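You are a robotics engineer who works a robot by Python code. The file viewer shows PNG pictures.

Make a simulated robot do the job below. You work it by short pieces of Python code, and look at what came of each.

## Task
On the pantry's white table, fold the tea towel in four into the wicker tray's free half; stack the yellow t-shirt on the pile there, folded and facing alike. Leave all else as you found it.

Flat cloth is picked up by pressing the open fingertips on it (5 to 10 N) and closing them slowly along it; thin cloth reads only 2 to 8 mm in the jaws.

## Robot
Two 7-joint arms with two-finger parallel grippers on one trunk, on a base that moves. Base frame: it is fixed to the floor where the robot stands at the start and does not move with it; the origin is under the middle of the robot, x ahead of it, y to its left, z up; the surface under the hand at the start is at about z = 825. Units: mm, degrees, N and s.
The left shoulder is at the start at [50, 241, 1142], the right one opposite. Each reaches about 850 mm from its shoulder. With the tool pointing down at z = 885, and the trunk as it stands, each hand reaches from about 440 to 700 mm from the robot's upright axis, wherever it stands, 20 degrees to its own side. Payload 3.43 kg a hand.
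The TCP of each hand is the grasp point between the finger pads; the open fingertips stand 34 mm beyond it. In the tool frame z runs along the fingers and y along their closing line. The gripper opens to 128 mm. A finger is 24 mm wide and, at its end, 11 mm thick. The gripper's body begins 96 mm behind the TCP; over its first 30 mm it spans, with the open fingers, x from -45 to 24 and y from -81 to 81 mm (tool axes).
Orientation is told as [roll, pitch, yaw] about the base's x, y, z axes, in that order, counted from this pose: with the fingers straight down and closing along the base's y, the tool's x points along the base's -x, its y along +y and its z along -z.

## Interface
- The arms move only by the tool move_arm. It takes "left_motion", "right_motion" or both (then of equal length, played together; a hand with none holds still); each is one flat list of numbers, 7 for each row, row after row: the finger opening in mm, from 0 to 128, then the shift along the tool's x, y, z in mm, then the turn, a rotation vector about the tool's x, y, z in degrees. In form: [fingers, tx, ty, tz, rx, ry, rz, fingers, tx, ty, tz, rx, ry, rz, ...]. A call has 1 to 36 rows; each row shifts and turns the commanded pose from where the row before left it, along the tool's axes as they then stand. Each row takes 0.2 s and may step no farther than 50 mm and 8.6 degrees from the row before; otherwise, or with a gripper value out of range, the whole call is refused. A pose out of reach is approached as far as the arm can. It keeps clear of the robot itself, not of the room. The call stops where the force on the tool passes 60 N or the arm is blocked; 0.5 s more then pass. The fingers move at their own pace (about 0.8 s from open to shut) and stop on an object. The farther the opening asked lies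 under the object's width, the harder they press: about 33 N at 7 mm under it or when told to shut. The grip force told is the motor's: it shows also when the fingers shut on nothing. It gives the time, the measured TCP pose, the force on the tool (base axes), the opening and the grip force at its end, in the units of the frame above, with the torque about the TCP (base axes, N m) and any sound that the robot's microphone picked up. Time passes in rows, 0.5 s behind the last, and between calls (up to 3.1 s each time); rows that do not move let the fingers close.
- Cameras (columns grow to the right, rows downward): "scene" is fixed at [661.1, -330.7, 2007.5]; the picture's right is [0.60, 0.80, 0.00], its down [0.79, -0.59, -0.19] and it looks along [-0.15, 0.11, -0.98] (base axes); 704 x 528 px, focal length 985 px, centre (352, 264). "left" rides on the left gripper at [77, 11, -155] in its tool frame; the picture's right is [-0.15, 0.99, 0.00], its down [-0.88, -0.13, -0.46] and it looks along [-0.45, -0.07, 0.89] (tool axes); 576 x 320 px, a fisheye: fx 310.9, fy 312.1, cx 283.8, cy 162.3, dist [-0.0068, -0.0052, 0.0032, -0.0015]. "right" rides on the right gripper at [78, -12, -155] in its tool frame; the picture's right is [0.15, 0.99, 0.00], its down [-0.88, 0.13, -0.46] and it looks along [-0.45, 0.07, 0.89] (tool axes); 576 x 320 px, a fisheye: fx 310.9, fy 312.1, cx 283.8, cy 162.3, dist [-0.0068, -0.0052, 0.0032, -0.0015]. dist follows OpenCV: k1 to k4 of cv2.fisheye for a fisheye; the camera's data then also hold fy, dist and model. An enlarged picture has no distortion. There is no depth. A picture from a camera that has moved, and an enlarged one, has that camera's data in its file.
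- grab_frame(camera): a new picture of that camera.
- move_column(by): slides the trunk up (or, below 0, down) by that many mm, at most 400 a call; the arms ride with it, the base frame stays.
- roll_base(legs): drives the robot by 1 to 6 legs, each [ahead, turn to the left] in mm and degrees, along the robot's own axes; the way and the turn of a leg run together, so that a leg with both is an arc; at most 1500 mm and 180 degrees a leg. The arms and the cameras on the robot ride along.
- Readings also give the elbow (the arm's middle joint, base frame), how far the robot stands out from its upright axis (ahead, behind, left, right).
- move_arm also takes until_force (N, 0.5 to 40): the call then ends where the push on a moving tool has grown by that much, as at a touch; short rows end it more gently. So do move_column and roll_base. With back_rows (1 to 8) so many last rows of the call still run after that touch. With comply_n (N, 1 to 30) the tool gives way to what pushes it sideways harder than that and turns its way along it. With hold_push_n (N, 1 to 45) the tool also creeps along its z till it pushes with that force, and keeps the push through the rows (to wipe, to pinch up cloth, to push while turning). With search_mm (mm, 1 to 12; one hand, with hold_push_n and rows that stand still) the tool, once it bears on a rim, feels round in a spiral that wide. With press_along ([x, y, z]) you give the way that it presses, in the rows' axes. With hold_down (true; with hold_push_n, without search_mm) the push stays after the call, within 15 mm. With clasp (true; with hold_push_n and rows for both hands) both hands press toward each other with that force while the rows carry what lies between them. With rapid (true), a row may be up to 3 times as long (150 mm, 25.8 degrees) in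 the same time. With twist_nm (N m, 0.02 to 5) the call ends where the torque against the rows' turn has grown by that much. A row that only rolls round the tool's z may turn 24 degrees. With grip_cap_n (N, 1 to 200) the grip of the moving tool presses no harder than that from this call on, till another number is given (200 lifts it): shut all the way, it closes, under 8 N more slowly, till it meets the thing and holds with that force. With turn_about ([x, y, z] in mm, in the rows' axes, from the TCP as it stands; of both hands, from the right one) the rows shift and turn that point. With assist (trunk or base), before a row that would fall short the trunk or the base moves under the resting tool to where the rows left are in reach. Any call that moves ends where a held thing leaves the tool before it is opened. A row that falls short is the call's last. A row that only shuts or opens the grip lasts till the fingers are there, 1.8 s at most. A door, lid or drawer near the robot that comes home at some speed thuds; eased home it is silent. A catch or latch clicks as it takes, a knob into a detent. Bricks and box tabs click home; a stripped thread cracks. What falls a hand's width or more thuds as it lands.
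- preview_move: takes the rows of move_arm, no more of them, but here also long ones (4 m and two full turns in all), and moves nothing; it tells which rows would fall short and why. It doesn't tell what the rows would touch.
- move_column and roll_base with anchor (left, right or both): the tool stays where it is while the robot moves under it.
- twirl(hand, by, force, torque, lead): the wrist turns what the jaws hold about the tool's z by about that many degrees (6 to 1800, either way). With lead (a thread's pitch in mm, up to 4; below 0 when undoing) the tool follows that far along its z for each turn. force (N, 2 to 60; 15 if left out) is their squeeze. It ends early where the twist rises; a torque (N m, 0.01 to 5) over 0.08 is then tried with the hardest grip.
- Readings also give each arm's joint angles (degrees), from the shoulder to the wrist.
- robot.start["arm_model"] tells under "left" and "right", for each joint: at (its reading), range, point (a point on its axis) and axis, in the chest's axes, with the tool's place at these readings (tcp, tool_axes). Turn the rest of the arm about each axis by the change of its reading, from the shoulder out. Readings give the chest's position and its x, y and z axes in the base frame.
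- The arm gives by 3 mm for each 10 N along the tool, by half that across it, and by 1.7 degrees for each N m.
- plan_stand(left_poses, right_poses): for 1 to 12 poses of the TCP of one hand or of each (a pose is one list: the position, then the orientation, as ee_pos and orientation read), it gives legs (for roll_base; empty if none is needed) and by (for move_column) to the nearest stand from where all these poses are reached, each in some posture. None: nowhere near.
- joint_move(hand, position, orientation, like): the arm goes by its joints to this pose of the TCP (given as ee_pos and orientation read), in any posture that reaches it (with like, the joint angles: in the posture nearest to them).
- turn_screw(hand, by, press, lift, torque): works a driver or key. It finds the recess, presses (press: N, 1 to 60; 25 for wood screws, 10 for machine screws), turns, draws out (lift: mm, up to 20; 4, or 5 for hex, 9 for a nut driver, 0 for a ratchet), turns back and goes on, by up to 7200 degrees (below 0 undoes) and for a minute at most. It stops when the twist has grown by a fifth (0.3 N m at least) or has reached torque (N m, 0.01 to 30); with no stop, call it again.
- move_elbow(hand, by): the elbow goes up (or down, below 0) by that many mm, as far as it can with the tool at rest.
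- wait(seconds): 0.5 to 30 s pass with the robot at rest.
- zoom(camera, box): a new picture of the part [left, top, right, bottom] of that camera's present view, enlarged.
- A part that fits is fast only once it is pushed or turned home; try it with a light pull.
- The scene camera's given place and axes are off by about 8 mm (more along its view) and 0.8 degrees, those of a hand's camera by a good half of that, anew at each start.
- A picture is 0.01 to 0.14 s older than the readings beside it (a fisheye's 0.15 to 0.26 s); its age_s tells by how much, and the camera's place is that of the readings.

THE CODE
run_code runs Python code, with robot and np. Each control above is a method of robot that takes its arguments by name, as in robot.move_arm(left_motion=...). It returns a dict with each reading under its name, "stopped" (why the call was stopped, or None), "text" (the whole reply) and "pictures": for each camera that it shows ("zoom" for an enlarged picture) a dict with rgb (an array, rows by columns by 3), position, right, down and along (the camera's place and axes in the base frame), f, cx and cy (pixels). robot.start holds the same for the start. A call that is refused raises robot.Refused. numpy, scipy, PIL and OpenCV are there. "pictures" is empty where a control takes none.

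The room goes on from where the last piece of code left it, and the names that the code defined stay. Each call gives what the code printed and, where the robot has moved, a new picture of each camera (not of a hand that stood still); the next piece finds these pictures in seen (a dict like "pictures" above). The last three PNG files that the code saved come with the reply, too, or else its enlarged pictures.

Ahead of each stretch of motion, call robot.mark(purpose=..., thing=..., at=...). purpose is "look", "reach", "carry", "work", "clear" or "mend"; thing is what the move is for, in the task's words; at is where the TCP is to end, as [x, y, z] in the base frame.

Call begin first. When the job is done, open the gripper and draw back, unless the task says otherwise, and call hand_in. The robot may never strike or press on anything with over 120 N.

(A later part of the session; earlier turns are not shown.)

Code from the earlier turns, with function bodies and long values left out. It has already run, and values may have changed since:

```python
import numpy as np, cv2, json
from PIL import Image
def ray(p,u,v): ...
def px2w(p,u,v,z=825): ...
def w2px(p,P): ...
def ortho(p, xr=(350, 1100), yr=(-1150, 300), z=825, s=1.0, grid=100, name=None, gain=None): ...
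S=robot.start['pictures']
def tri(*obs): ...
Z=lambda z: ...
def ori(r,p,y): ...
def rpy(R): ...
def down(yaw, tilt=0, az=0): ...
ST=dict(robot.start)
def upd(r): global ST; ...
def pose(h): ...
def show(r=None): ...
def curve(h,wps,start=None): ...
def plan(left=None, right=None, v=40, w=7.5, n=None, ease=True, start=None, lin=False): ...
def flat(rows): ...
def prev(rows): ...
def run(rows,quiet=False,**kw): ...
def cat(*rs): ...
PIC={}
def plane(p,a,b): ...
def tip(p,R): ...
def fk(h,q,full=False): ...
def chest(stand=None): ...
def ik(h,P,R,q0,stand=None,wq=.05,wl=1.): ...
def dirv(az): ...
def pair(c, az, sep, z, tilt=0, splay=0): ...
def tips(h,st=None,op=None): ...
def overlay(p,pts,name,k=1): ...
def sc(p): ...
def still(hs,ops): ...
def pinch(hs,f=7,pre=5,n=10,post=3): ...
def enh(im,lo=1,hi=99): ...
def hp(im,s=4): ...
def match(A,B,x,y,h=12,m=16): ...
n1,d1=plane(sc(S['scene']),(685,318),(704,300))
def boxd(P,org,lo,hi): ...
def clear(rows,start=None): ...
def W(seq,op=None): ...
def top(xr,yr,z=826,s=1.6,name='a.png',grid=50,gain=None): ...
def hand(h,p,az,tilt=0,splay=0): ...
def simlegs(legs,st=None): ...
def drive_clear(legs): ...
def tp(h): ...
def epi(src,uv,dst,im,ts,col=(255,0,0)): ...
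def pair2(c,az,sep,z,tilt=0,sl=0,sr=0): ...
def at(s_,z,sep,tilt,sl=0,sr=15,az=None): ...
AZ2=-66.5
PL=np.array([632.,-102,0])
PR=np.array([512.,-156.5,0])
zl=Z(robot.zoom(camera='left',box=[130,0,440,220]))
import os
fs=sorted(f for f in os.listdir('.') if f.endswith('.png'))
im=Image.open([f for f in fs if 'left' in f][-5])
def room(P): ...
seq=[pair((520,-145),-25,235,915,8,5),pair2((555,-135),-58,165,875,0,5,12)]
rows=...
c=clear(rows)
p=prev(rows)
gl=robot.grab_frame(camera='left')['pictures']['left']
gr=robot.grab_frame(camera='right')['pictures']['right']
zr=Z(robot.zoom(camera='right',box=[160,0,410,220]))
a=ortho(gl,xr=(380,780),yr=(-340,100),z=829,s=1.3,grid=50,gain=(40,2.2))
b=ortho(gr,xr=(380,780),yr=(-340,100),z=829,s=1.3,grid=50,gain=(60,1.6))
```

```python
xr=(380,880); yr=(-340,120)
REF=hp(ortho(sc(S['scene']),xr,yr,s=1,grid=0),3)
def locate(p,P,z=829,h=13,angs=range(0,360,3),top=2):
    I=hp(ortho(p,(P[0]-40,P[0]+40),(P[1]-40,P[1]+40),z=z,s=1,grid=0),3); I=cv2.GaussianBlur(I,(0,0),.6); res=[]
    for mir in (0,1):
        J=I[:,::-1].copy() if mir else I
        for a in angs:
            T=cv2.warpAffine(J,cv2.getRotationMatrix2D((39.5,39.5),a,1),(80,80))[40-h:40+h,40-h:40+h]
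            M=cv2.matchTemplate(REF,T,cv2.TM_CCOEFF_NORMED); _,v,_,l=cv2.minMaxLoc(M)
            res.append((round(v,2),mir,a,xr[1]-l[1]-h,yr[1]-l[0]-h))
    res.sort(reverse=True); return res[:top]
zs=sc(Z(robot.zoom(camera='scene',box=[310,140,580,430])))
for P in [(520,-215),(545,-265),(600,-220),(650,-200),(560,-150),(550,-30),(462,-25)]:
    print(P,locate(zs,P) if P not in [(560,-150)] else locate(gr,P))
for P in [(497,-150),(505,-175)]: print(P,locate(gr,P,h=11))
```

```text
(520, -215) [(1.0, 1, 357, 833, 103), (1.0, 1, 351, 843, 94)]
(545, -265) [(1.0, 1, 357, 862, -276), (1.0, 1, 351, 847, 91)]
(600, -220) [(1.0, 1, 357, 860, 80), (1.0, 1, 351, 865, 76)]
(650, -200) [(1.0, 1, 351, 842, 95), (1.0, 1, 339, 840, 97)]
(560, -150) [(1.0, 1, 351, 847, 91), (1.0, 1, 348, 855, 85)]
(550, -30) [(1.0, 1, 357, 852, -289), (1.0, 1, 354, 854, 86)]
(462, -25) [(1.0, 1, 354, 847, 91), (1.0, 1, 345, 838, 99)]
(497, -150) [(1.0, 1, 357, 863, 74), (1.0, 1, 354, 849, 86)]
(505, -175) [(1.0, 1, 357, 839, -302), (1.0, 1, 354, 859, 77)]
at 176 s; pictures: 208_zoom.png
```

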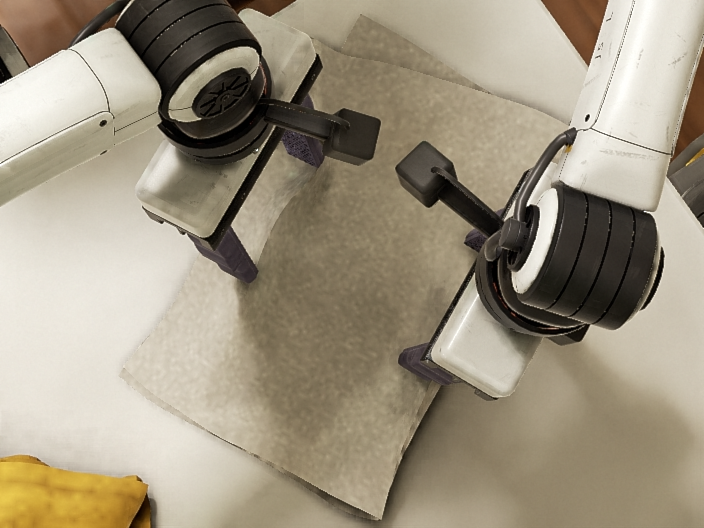

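```python
m=np.zeros(REF.shape,np.uint8); poly=np.array([[yr[1]-y,xr[1]-x] for x,y in [(437,49),(412,-245),(770,-280),(800,-185),(830,-140),(832,14)]],np.int32); cv2.fillPoly(m,[poly],1)
REF=np.where(m>0,REF,np.random.RandomState(0).randn(*REF.shape)*REF[m>0].std()).astype(np.float32)
for P in [(525,-225),(548,-265),(600,-220),(650,-200),(550,-30),(462,-22)]: print(P,locate(zs,P))
for P in [(560,-150),(497,-150),(505,-175)]: print(P,locate(gr,P,h=11))
```

```text
(525, -225) [(0.6, 0, 162, 819, -57), (0.57, 0, 165, 819, -57)]
(548, -265) [(0.79, 0, 162, 813, -10), (0.75, 0, 165, 813, -10)]
(600, -220) [(0.75, 0, 150, 737, -36), (0.73, 0, 153, 737, -36)]
(650, -200) [(0.69, 0, 150, 682, -28), (0.68, 0, 147, 682, -28)]
(550, -30) [(0.73, 0, 81, 769, -250), (0.72, 0, 84, 769, -251)]
(462, -22) [(0.47, 1, 300, 450, -21), (0.47, 1, 195, 581, 20)]
(560, -150) [(0.72, 0, 147, 729, -117), (0.71, 0, 150, 730, -117)]
(497, -150) [(0.6, 0, 318, 767, -234), (0.59, 0, 321, 767, -233)]
(505, -175) [(0.62, 1, 6, 764, -241), (0.61, 1, 9, 764, -241)]
at 176 s; pictures: none, as the robot has not moved
```

```python
PL=np.array([633.5,-101.5,837]); PR=np.array([515.,-156.5,838])
run(plan(left=[(*hand('left',PL,AZ2,0,7),78)],right=[(*hand('right',PR,AZ2,0,14),78)],n=3),quiet=True)
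robot.mark(purpose='work',thing='tea towel',at=[636,-100,862])
r=run(still(['left','right'],[78]*5+[68,58,48,38,28]),hold_push_n=9)
z1=robot.zoom(camera='right',box=[182,20,382,200]); z2=robot.zoom(camera='left',box=[186,20,386,200])
```

```text
stopped: None
left [636.4, -101.2, 861.9] [-0.1, 6.5, 23.8] F [-1.2, 0.1, 8.8] open 27.7 gf 1.9 q [91.9, 8.8, -103.8, 59.3, -74.8, 80.7, -103.3] elb [472.0, 137.0, 1148.0]
right [509.5, -157.5, 863.4] [0.1, 14.4, -156.2] F [0.2, -0.9, 8.8] open 27.7 gf 2.3 q [93.5, 22.5, -103.3, 111.7, -104.6, 71.1, 64.1] elb [407.9, -471.0, 1156.0]
t 179.9 base [92.1, -108.1, -4.5] chest [91.6, -102.6, 1142.5] out [620.0, 280.0, 340.0, 400.0]
at 180 s; pictures: scene, right, left, 211_zoom.png, 212_zoom.png
```

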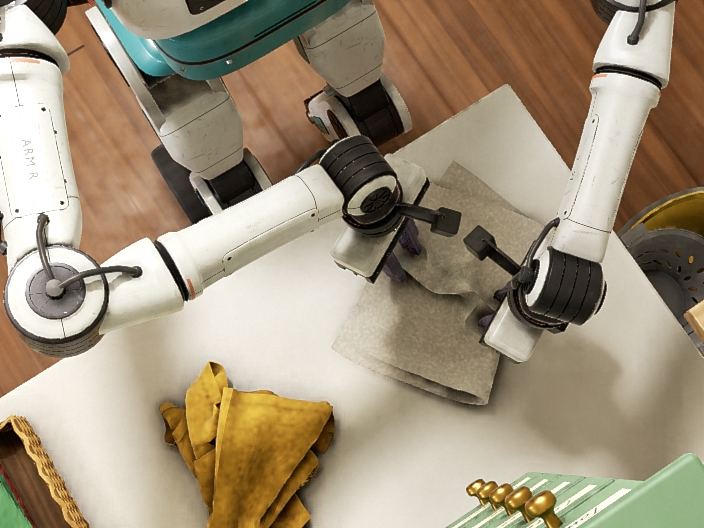

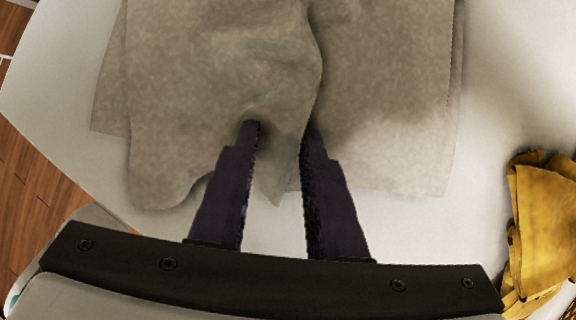

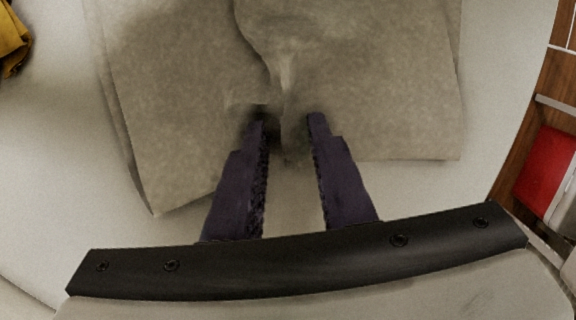

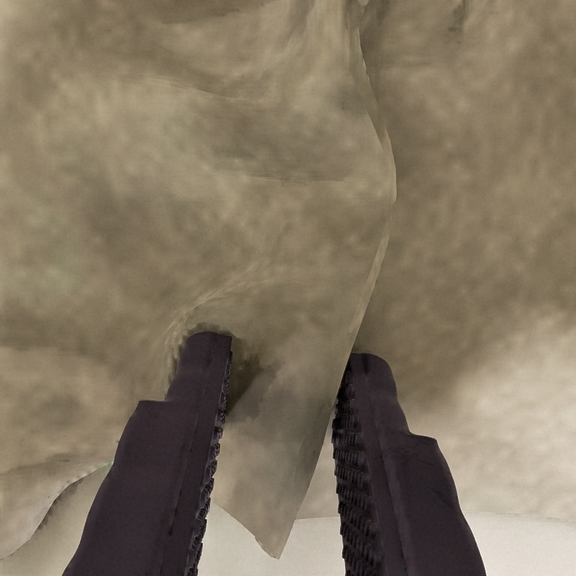

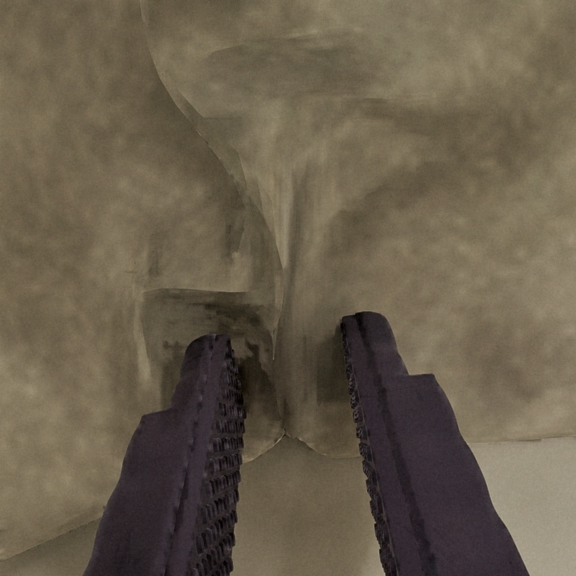

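```python
r=run(still(['left','right'],[19,10,0,0]),hold_push_n=8)
PL=tp('left'); PR=tp('right'); print(PL,PR,np.linalg.norm(PL-PR)); CC=(PL+PR)/2
if min(ST['left_opening'],ST['right_opening'])>1 and max(ST['left_opening'],ST['right_opening'])<11:
    s=pair2(CC[:2]+[-25,-5],-62,140,925,3,8,12)
    rows=plan(**W([s],0),v=20); clear(rows); r=run(rows)
zl=Z(robot.zoom(camera='left',box=[160,0,410,220])); Image.fromarray(enh(zl['rgb'])).save('a.png')
zr=Z(robot.zoom(camera='right',box=[160,0,410,220])); Image.fromarray(enh(zr['rgb'])).save('b.png')
zs=sc(Z(robot.zoom(camera='scene',box=[310,160,560,400]))); Image.fromarray(enh(zs['rgb'])).save('c.png')
```

```text
stopped: None
left [636.5, -100.8, 861.8] [0.1, 6.9, 23.7] F [-0.8, 2.0, 9.5] open 2.3 gf 14.2 q [91.7, 8.6, -103.7, 58.6, -74.6, 81.2, -103.8] elb [472.0, 136.0, 1147.0]
right [509.6, -158.0, 863.4] [0.1, 14.4, -156.1] F [1.8, -0.6, 8.0] open 2.7 gf 10.0 q [93.4, 22.6, -103.2, 111.7, -104.6, 71.2, 64.1] elb [407.9, -471.0, 1156.0]
t 186.5 base [92.1, -108.0, -4.5] chest [91.5, -102.5, 1142.5] out [620.0, 280.0, 340.0, 400.0]
[ 632.73599013 -102.38747801  828.04630178] [ 517.35446404 -154.62860118  830.46822268] 126.68029528410365
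CLEAR {'left': (29, 3, 'body low', 952), 'right': (212, 1, 'body low', 948)}
stopped: None
left [615.2, -96.2, 954.1] [-2.9, 8.0, 27.6] F [-0.2, 0.1, 0.9] open 2.3 gf 13.3 q [100.3, 15.7, -98.5, 70.5, -70.5, 85.7, -94.2] elb [465.0, 175.0, 1194.0]
right [481.3, -168.6, 955.4] [2.8, 11.6, -151.9] F [3.2, 0.6, -0.6] open 2.7 gf 10.1 q [103.2, 24.3, -94.8, 116.5, -90.4, 81.8, 60.1] elb [397.0, -478.0, 1207.0]
t 188.3 base [92.1, -108.0, -4.5] chest [92.6, -102.5, 1142.5] out [590.0, 280.0, 370.0, 410.0]
at 189 s; pictures: scene, right, left, a.png, b.png, c.png
```

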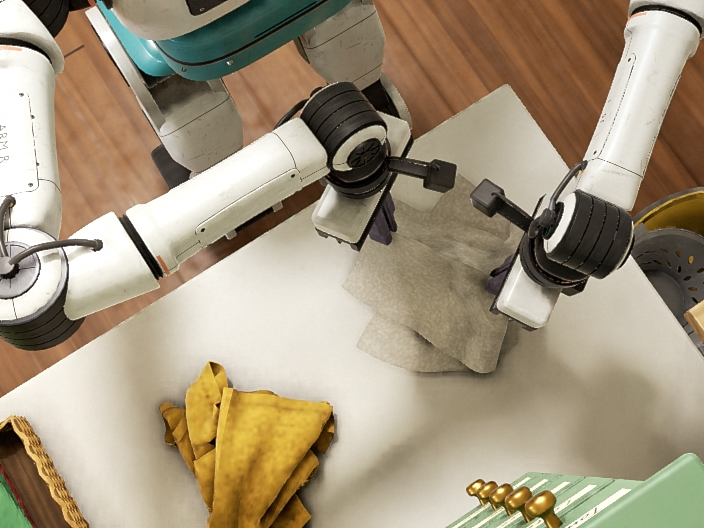

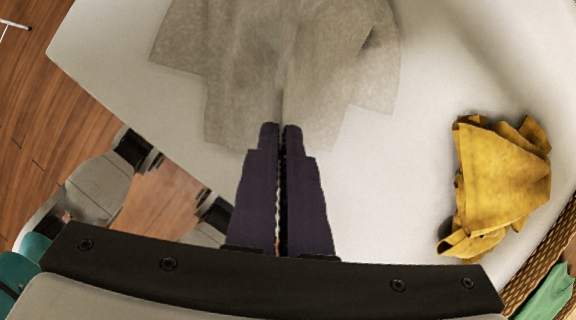

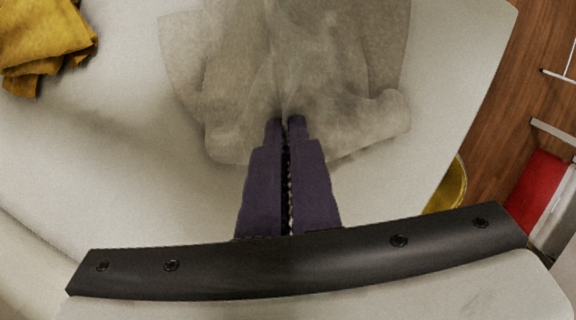

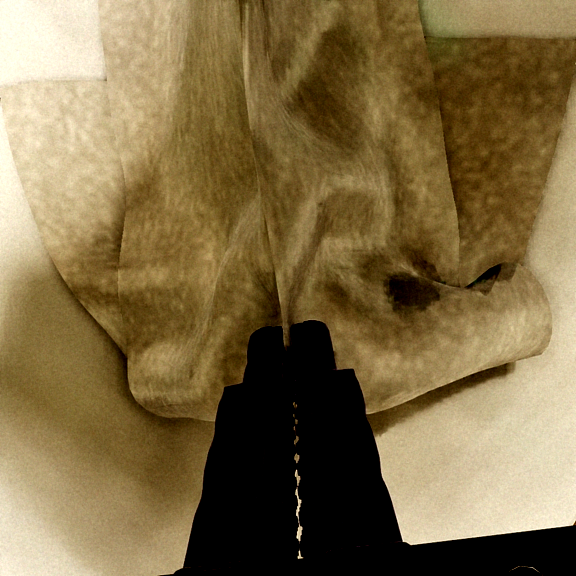

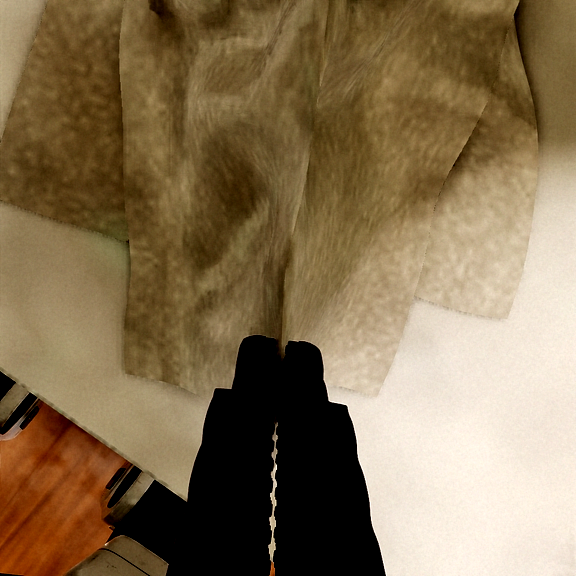

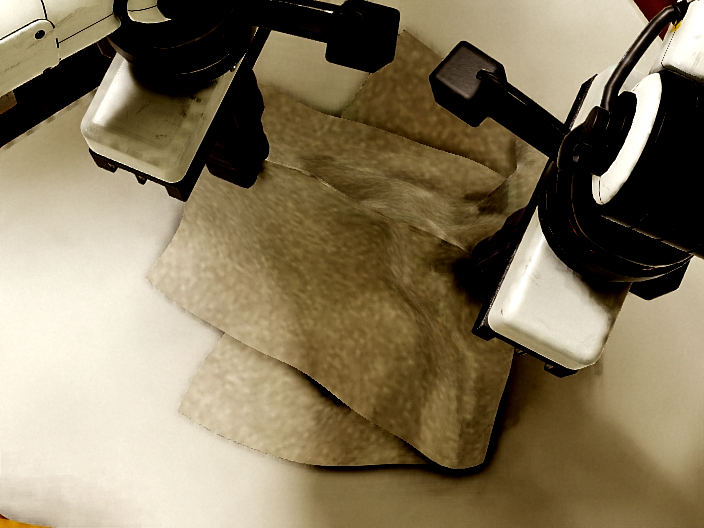

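```python
def rh(p,camaz,lean=0,leanaz=90):
    R=down(camaz+180,lean,leanaz); return tip(p,R),R
pL,RL=pose('left'); pR,RR=pose('right')
robot.mark(purpose='mend',thing='tea towel corner',at=[515,-57,1000])
O={'left':np.array([[45,0,0,0,0,0,0.]]),'right':np.array([[0,0,0,0,0,0,0.]])}
B=plan(left=[(*hand('left',[610,-40,985],-40,0,12),50),(*hand('left',[555,-10,1015],0,0,50),50),(*hand('left',[530,-75,1005],32,0,86),50)],
       right=[(*rh([510,-180,960],10,8,40),0),(*rh([565,-190,1050],-25,12,60),0),(*rh([605,-195,1125],-50,15,40),0)],v=30)
B['left'][:,0]=50
rows=cat(O,B); c=clear(rows); p=prev(rows)
if 'every row' in p['text'] and min(v[0] for v in c.values())>=15: r=run(rows); upd(robot.wait(seconds=1.0))
zl=Z(robot.zoom(camera='left',box=[170,0,400,200])); zs=sc(Z(robot.zoom(camera='scene',box=[330,170,560,400])))
```

```text
CLEAR {'left': (29, 4, 'body low', 958), 'right': (89, 16, 'body low', 1034)}
PREVIEW 20 every row is in reach
stopped: None
left [511.8, -46.3, 1007.7] [-0.8, 85.9, 121.0] F [2.9, 2.0, -2.4] open 49.9 gf 0.0 q [40.0, 74.2, -65.9, 138.2, -42.9, -9.4, -72.9] elb [256.0, 421.0, 1069.0]
right [598.5, -199.9, 1157.7] [-15.2, 0.2, 130.5] F [0.2, -0.7, -0.3] open 2.7 gf 9.0 q [118.8, 21.3, -87.6, 76.6, -70.0, 93.3, 103.9] elb [374.0, -461.0, 1285.0]
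t 193.9 base [92.1, -108.0, -4.5] chest [92.7, -102.7, 1141.8] out [560.0, 280.0, 600.0, 400.0]
at 196 s; pictures: scene, right, left, 223_zoom.png, 224_zoom.png
```

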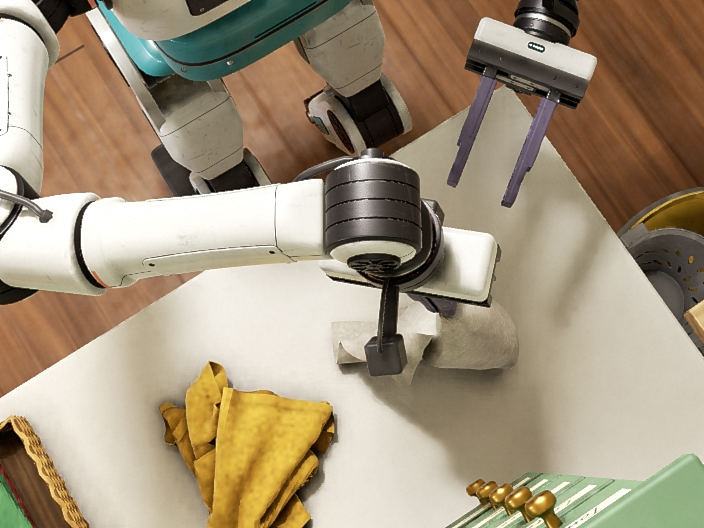

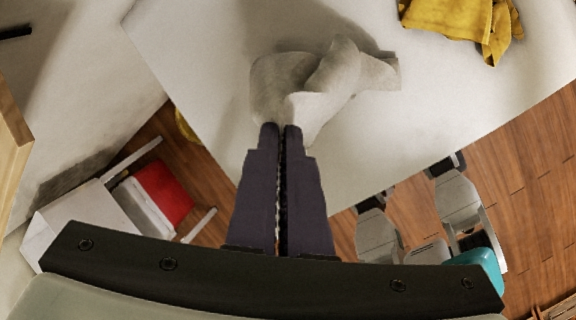

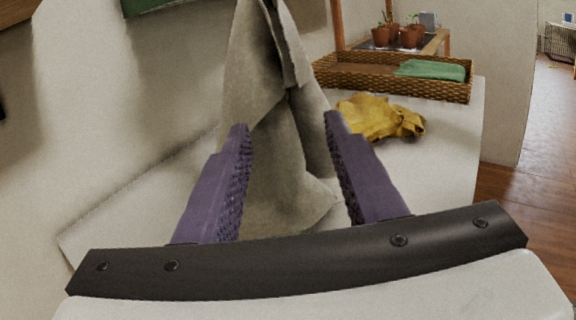

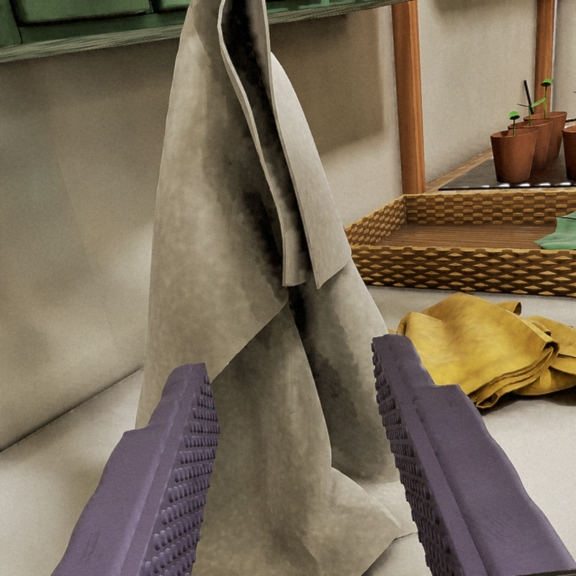

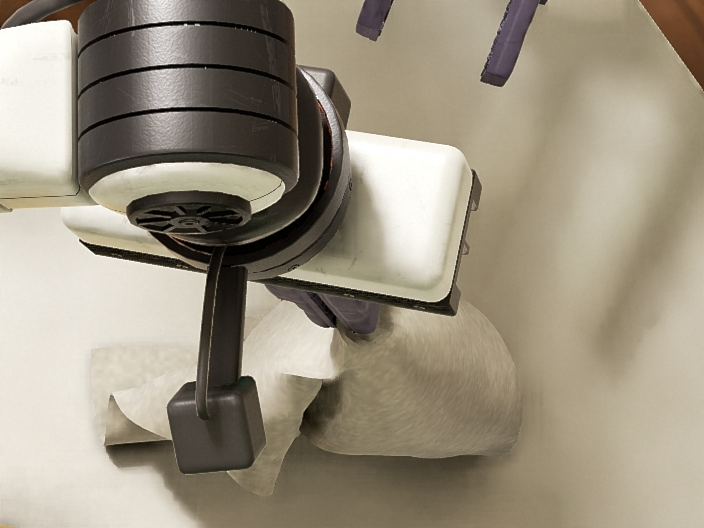

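```python
PIC['zA']=zl
for uv in [(317,288),(284,286)]:
    d=ray(zl,*uv); print([(zl['position']+d*t).round() for t in (240,270,300,330)])
d=ray(zl,317,288); G=zl['position']+d*290
rows=plan(left=[(*hand('left',G-dirv(-62)*48+[0,0,14],28,0,88),40)],v=22)
p=prev(rows)
if 'every row' in p['text']: r=run(rows)
zl=Z(robot.zoom(camera='left',box=[215,20,355,170])); PIC['zB']=zl
```

```text
[array([ 542., -121., 1022.]), array([ 556., -145., 1012.]), array([ 571., -170., 1003.]), array([ 586., -194.,  994.])]
[array([ 552., -115., 1024.]), array([ 568., -139., 1015.]), array([ 584., -163., 1006.]), array([ 600., -187.,  997.])]
PREVIEW 4 every row is in reach
stopped: None
left [528.4, -89.7, 1021.8] [-7.4, 88.2, 110.5] F [3.9, 1.6, -2.0] open 38.6 gf 0.0 q [52.9, 65.0, -75.1, 133.0, -34.8, -9.4, -79.0] elb [305.0, 396.0, 1056.0]
right [598.5, -199.9, 1157.4] [-15.2, 0.2, 130.5] F [0.2, -0.8, -0.3] open 2.7 gf 10.1 q [118.7, 21.3, -87.6, 76.6, -70.0, 93.3, 103.9] elb [374.0, -461.0, 1285.0]
t 197.5 base [92.1, -108.1, -4.5] chest [92.7, -102.7, 1141.7] out [560.0, 280.0, 580.0, 400.0]
at 198 s; pictures: scene, left, 228_zoom.png
```

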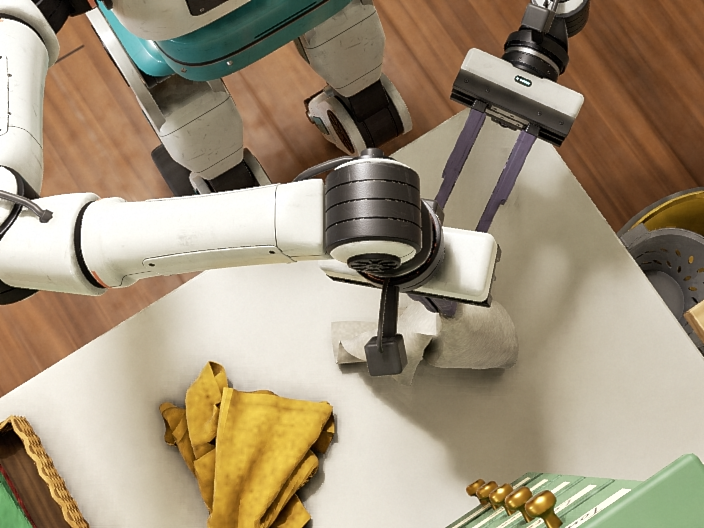

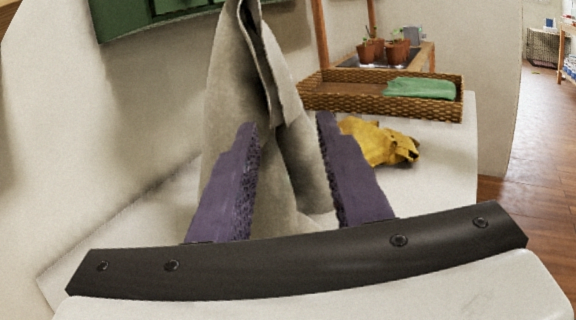

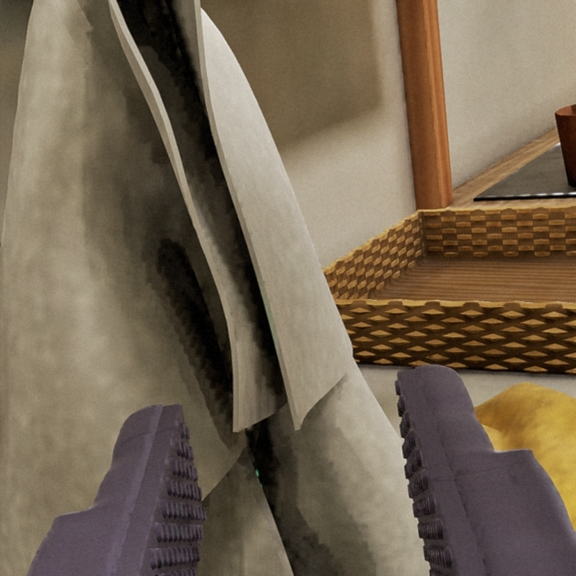

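```python
print('near',tri((PIC['zB'],297,429),(PIC['zA'],318,289)))
print('far',tri((PIC['zB'],234,432),(PIC['zA'],283,286)))
print('near flap end',tri((PIC['zB'],352,365),(PIC['zA'],351,258)))
for t in (225,240,255,270):
    print(t,[(zl['position']+ray(zl,*uv)*t).round() for uv in [(297,429),(234,432),(272,330),(226,330)]])
print(tp('left'))
```

```text
near (array([ 572.5, -172.8, 1001.6]), [0.1, 0.1])
far (array([ 575.1, -149.7, 1011. ]), [0.1, 0.1])
near flap end (array([ 574.2, -209.6, 1003.7]), [0.0, 0.0])
225 [array([ 553., -139., 1018.]), array([ 564., -133., 1019.]), array([ 558., -144., 1037.]), array([ 566., -140., 1039.])]
240 [array([ 560., -151., 1012.]), array([ 572., -144., 1014.]), array([ 565., -157., 1033.]), array([ 574., -152., 1034.])]
255 [array([ 567., -163., 1006.]), array([ 579., -156., 1008.]), array([ 573., -169., 1028.]), array([ 582., -164., 1030.])]
270 [array([ 574., -175., 1001.]), array([ 587., -167., 1002.]), array([ 580., -181., 1024.]), array([ 589., -176., 1025.])]
[ 544.30378721 -119.73244781 1020.74092911]
at 198 s; pictures: none, as the robot has not moved
```

```python
K=np.array([575.1,-149.7,1011.]); f_=dirv(-60); rt=dirv(-150)
rows=plan(left=[(*hand('left',K-8*f_-9*rt+[0,0,9],30,0,88),26)],v=15)
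r=run(rows)
zl=Z(robot.zoom(camera='left',box=[235,70,335,170])); overlay(zl,np.vstack([tips('left'),K]),'a.png')
```

```text
stopped: None
left [561.6, -108.8, 1021.0] [9.5, 88.1, 129.8] F [2.8, 1.7, -2.8] open 25.0 gf 0.1 q [60.1, 58.7, -80.8, 127.6, -30.0, -13.3, -81.3] elb [337.0, 375.0, 1056.0]
right [598.5, -199.9, 1157.4] [-15.2, 0.2, 130.5] F [0.2, -0.8, -0.2] open 2.7 gf 9.5 q [118.7, 21.3, -87.6, 76.6, -70.0, 93.3, 103.9] elb [374.0, -461.0, 1285.0]
t 199.3 base [92.1, -108.1, -4.5] chest [92.7, -102.7, 1141.7] out [560.0, 280.0, 560.0, 400.0]
at 199 s; pictures: scene, left, a.png
```

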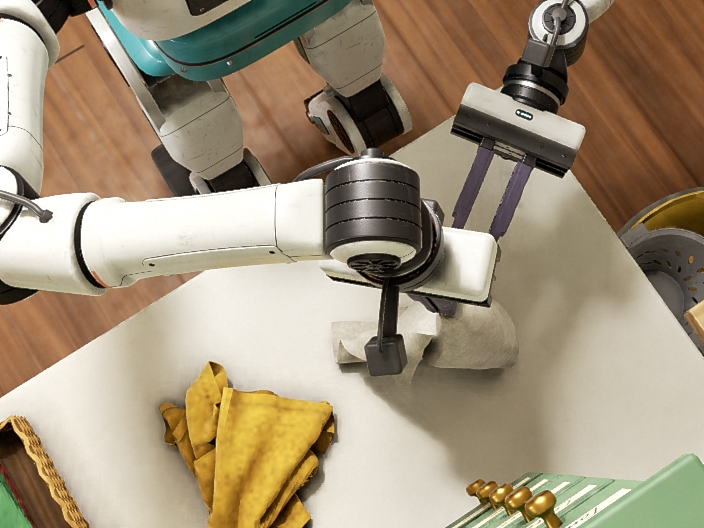

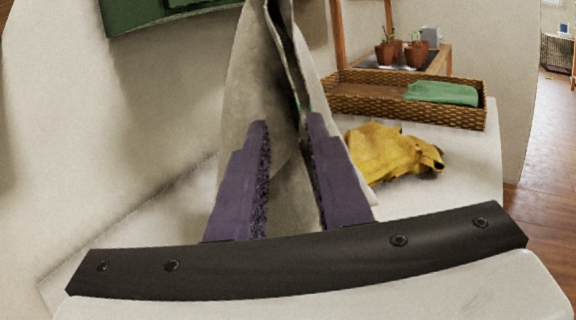

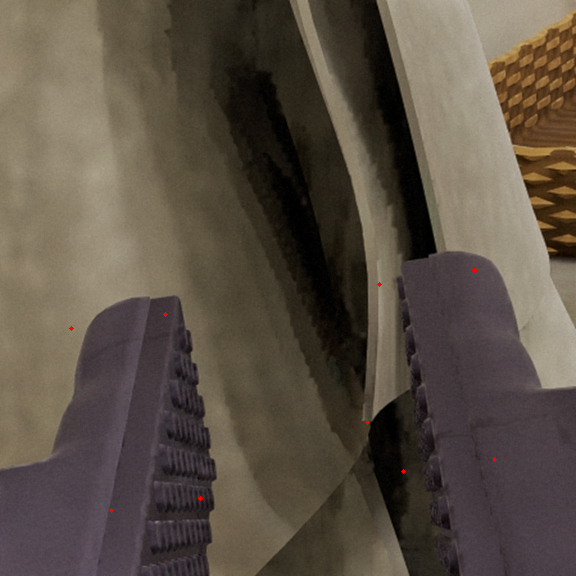

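```python
r=run(plan(left=[(*hand('left',K+20*f_-10*rt+[0,0,8],30,0,88),26)],v=12),quiet=True)
z0=Z(robot.zoom(camera='left',box=[235,70,335,170]))
r=run(still(['left'],[0,0]))
z1=Z(robot.zoom(camera='left',box=[225,40,345,170]))
```

```text
stopped: None
left [576.8, -132.2, 1019.7] [-2.4, 88.0, 117.4] F [2.8, 1.9, -2.4] open 2.0 gf 32.7 q [62.5, 53.2, -82.2, 123.3, -25.3, -14.0, -85.6] elb [360.0, 355.0, 1051.0]
right [598.5, -200.0, 1157.4] [-15.2, 0.2, 130.5] F [0.3, -0.5, 0.7] open 2.7 gf 9.6 q [118.7, 21.4, -87.6, 76.7, -70.0, 93.2, 103.9] elb [374.0, -462.0, 1285.0]
t 202.5 base [92.1, -108.1, -4.5] chest [92.7, -102.7, 1142.1] out [560.0, 280.0, 540.0, 400.0]
at 203 s; pictures: scene, left, 234_zoom.png, 236_zoom.png
```

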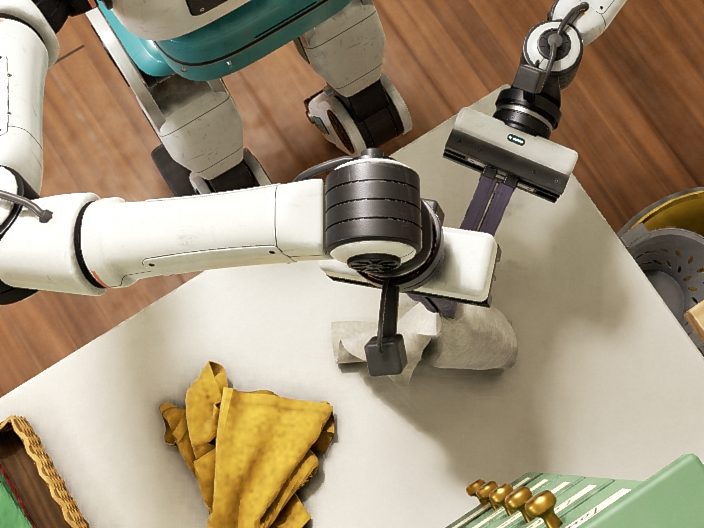

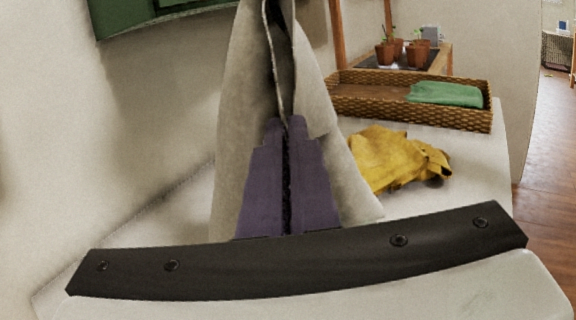

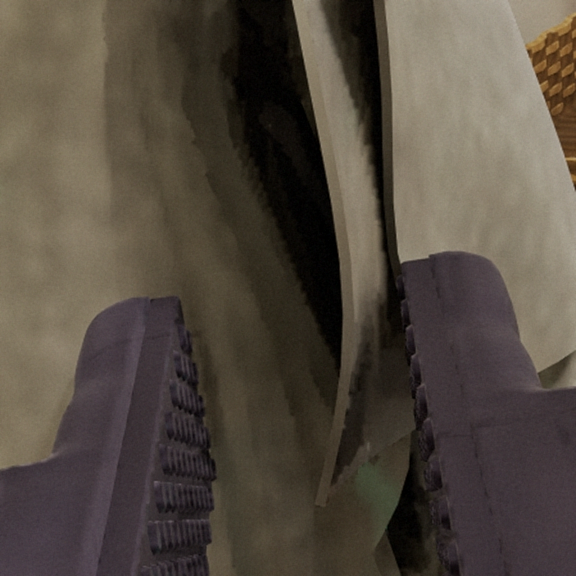

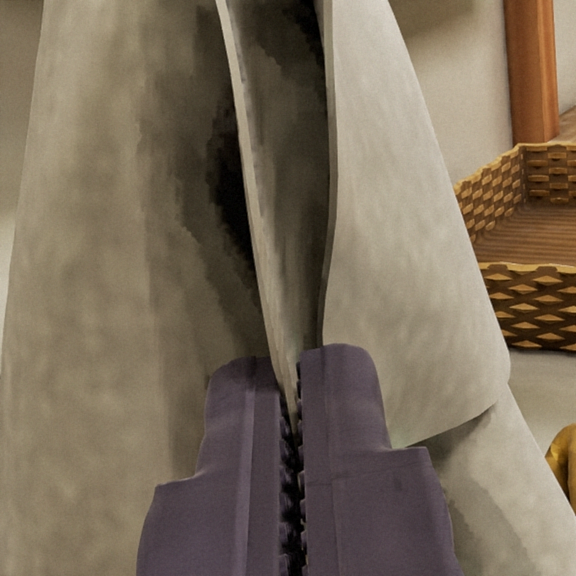

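```python
O={'left':np.array([[0,0,0,0,0,0,0.]]),'right':np.array([[45,0,0,0,0,0,0.]])}
RLa=down(75,55,-25); RLb=down(45,55,10)
B=plan(left=[(*hand('left',[580,-90,1070],15,10,68),0),(tip([575,-50,1200],RLa),RLa,0),(tip([585,-45,1335],RLb),RLb,0)],
       right=[(*rh([590,-245,1150],0,18,80),50),(*hand('right',[560,-290,1110],-30,0,45),50),(*hand('right',[560,-270,1055],-4,0,90),50)],v=35,w=8)
B['right'][:,0]=50
rows=cat(O,B); c=clear(rows); p=prev(rows)
if 'every row' in p['text'] and min(v[0] for v in c.values())>=15: r=run(rows); upd(robot.wait(seconds=1.5))
zs=sc(Z(robot.zoom(camera='scene',box=[380,60,640,330]))); zr=Z(robot.zoom(camera='right',box=[150,0,400,230]))
```

```text
CLEAR {'left': (130, 7, 'body low', 962), 'right': (49, 7, 'body low', 989)}
PREVIEW 24 every row is in reach
stopped: None
left [556.7, -50.5, 1355.3] [-39.1, -42.3, 60.6] F [-3.6, -1.7, -7.0] open 2.0 gf 33.3 q [157.1, 17.1, -102.4, 90.0, -81.4, 93.1, -65.8] elb [288.0, 196.0, 1419.0]
right [556.8, -303.5, 1055.4] [-133.6, 89.7, 132.1] F [-1.4, -4.1, 4.2] open 49.9 gf 0.0 q [53.4, 59.0, -54.4, 88.0, -18.7, 67.4, -87.3] elb [249.0, -615.0, 1048.0]
t 208.4 base [92.0, -108.1, -4.5] chest [92.5, -102.5, 1142.2] out [540.0, 280.0, 380.0, 570.0]
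at 212 s; pictures: scene, right, left, 241_zoom.png, 242_zoom.png
```

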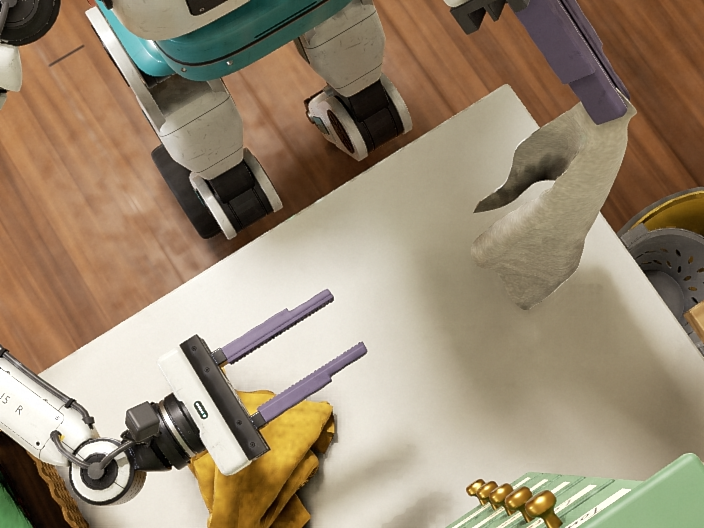

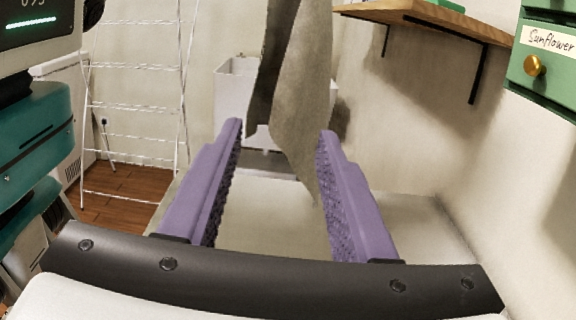

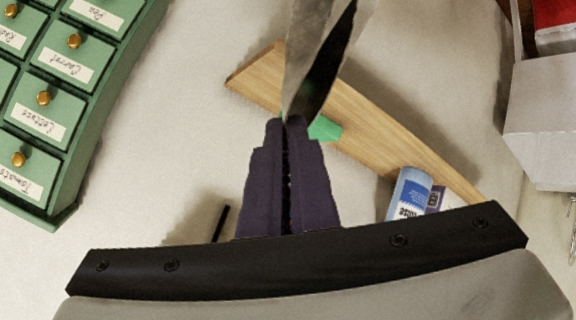

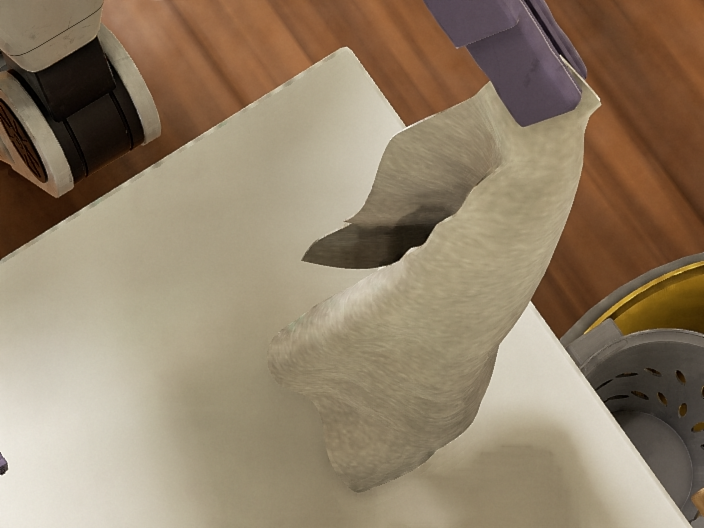

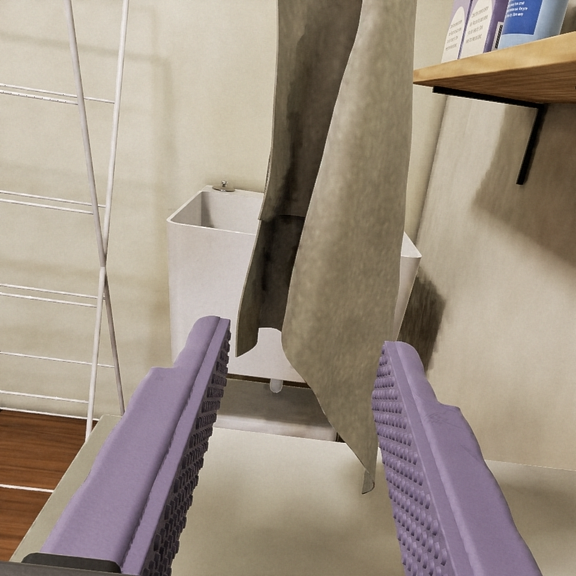

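```python
K1=pose('left')[0]+pose('left')[1].apply([-8,0,14])
for a,b in [((259,219),(345,221)),((237,356),(302,261)),((363,494),(356,491))]:
    P,e=tri((zr,*a),(zs,*b)); print(P,e,np.linalg.norm(P-K1).round())
zr2=Z(robot.zoom(camera='right',box=[225,20,325,150])); zs2=sc(Z(robot.zoom(camera='scene',box=[460,110,590,230])))
Image.fromarray(np.clip(zr2['rgb']*1.6,0,255).astype(np.uint8)).save('a.png'); Image.fromarray(np.clip(zs2['rgb']*1.25,0,255).astype(np.uint8)).save('b.png')
```

```text
[ 539.   -54.  1058.5] [2.9, 2.9] 296.0
[531.7 -59.2 963.9] [4.5, 4.5] 391.0
[641.6 -95.7 877.8] [3.9, 3.9] 483.0
at 216 s; pictures: a.png, b.png
```

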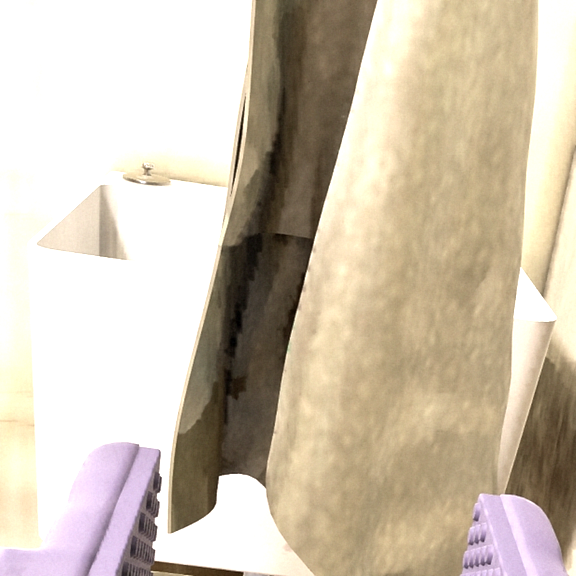

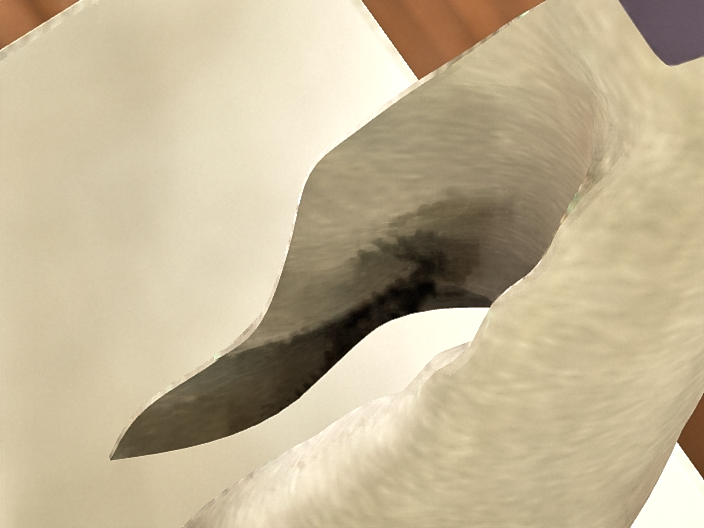

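```python
rows=plan(left=[(*hand('left',[575,-40,1325],5,40,8),0)],v=30,w=8)
c=clear(rows); p=prev(rows)
if 'every row' in p['text'] and min(v[0] for v in c.values())>=15: r=run(rows); upd(robot.wait(seconds=1.5))
zs=sc(Z(robot.zoom(camera='scene',box=[400,60,660,330]))); zr=Z(robot.zoom(camera='right',box=[170,0,390,220]))
```

```text
CLEAR {'left': (148, 0, 'body low', 1364)}
PREVIEW 9 every row is in reach
stopped: None
left [553.4, -37.3, 1350.6] [-40.2, 5.8, 89.8] F [-2.5, -0.2, -4.7] open 2.0 gf 33.5 q [154.4, 24.5, -100.8, 83.9, -67.6, 90.6, -25.1] elb [299.0, 234.0, 1403.0]
right [556.8, -303.6, 1055.2] [-99.5, 89.7, 166.2] F [-0.6, -4.2, 3.5] open 49.9 gf 0.0 q [53.4, 59.1, -54.4, 88.1, -18.9, 67.3, -87.2] elb [249.0, -615.0, 1049.0]
t 217.8 base [92.1, -108.0, -4.5] chest [92.6, -102.8, 1142.6] out [540.0, 280.0, 420.0, 570.0]
at 222 s; pictures: scene, left, 249_zoom.png, 250_zoom.png
```

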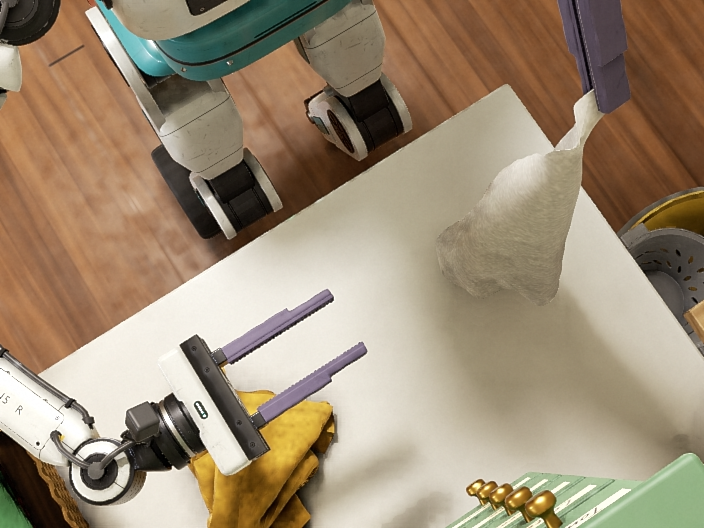

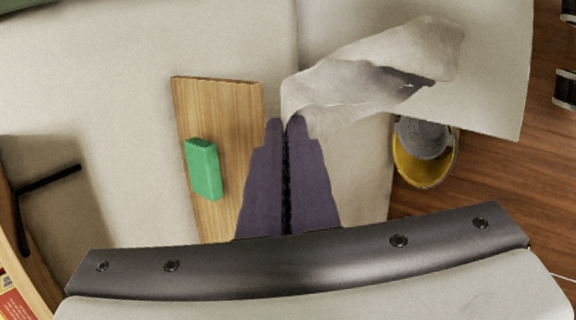

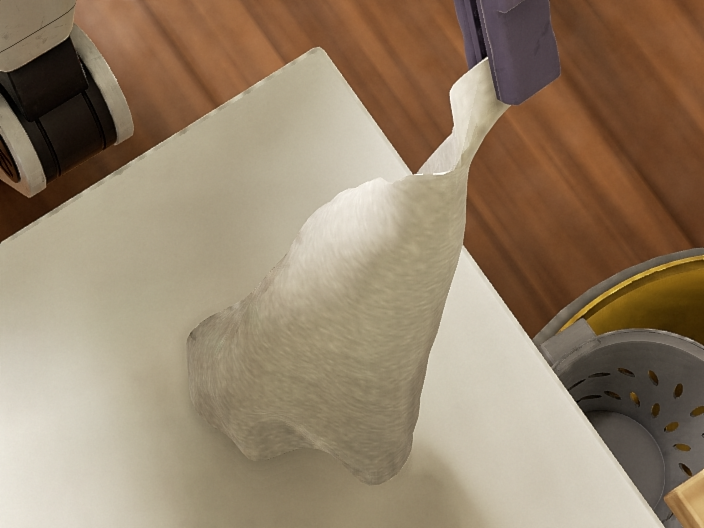

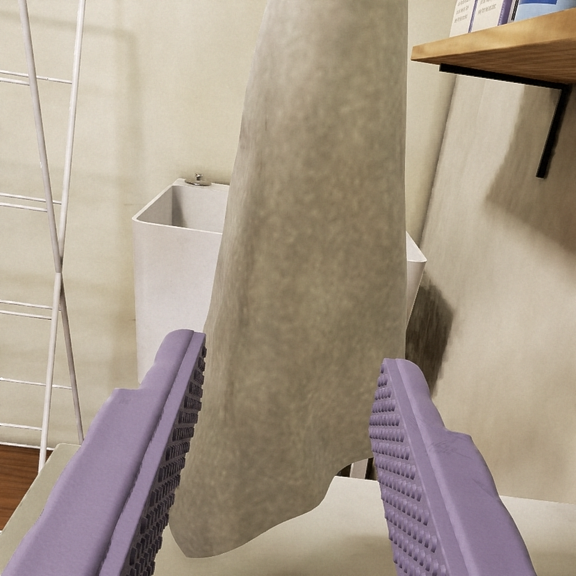

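```python
zl=Z(robot.zoom(camera='left',box=[275,5,475,150])); Image.fromarray(enh(zl['rgb'])).save('a.png')
zl2=Z(robot.zoom(camera='left',box=[360,30,460,130])); Image.fromarray(enh(zl2['rgb'])).save('b.png')
```

```text
at 222 s; pictures: a.png, b.png
```

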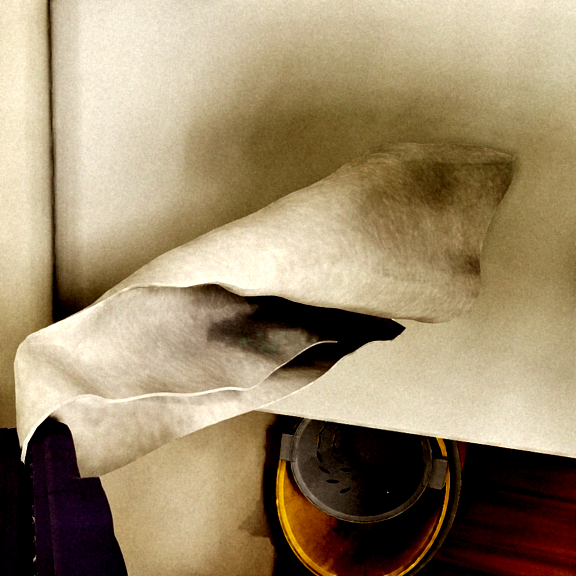

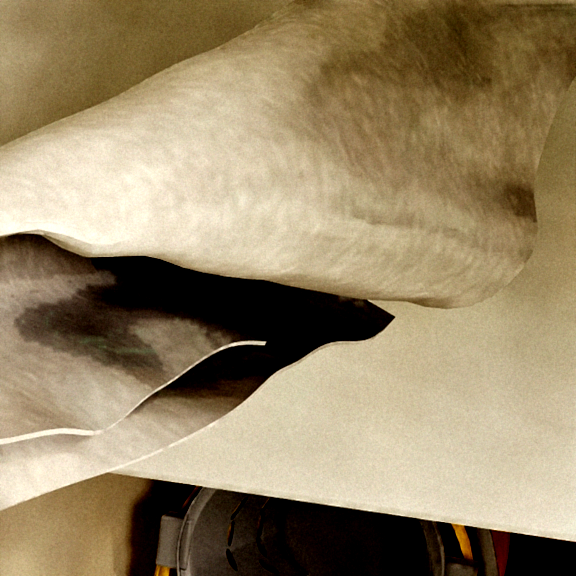

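```python
K1=pose('left')[0]+pose('left')[1].apply([-8,0,14])
def onray(p,uv,c,dist):
    d=ray(p,*uv); o=p['position']-c; b=o@d; t=-b+np.sqrt(max(0,b*b-o@o+dist**2)); return p['position']+d*t
print('C2',onray(zl,(337,342),K1,296).round(),'C4',onray(zl,(405,328),K1,391).round(),K1)
rows=plan(left=[(*hand('left',[600,-30,1335],62,38,8),0)],right=[(*hand('right',[535,-190,1058],-30,0,92),40)],v=30,w=6)
c=clear(rows); p=prev(rows)
if 'every row' in p['text'] and min(v[0] for v in c.values())>=15: r=run(rows); upd(robot.wait(seconds=1.5))
zs=sc(Z(robot.zoom(camera='scene',box=[430,90,660,330]))); zr=Z(robot.zoom(camera='right',box=[195,0,375,180]))
```

```text
C2 [ 580.  -32. 1044.] C4 [568. -27. 948.] [ 562.6604325   -30.33318084 1339.26516911]
CLEAR {'left': (131, 11, 'body low', 1370), 'right': (113, 0, 'body low', 983)}
PREVIEW 12 every row is in reach
stopped: None
left [585.4, -45.9, 1361.6] [-38.2, 6.6, 147.2] F [-5.4, -0.7, -3.1] open 2.0 gf 32.4 q [150.2, -13.5, -127.1, 33.5, -61.1, 115.1, -1.5] elb [313.0, 34.0, 1394.0]
right [517.2, -219.2, 1057.0] [172.4, 88.0, 52.5] F [2.0, -5.0, 2.8] open 41.7 gf 0.0 q [37.1, 68.8, -51.0, 128.5, -17.6, 11.5, -92.7] elb [187.0, -636.0, 1048.0]
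t 224.8 base [92.1, -108.0, -4.5] chest [92.5, -102.6, 1141.7] out [510.0, 280.0, 300.0, 590.0]
at 227 s; pictures: scene, right, left, 257_zoom.png, 258_zoom.png
```

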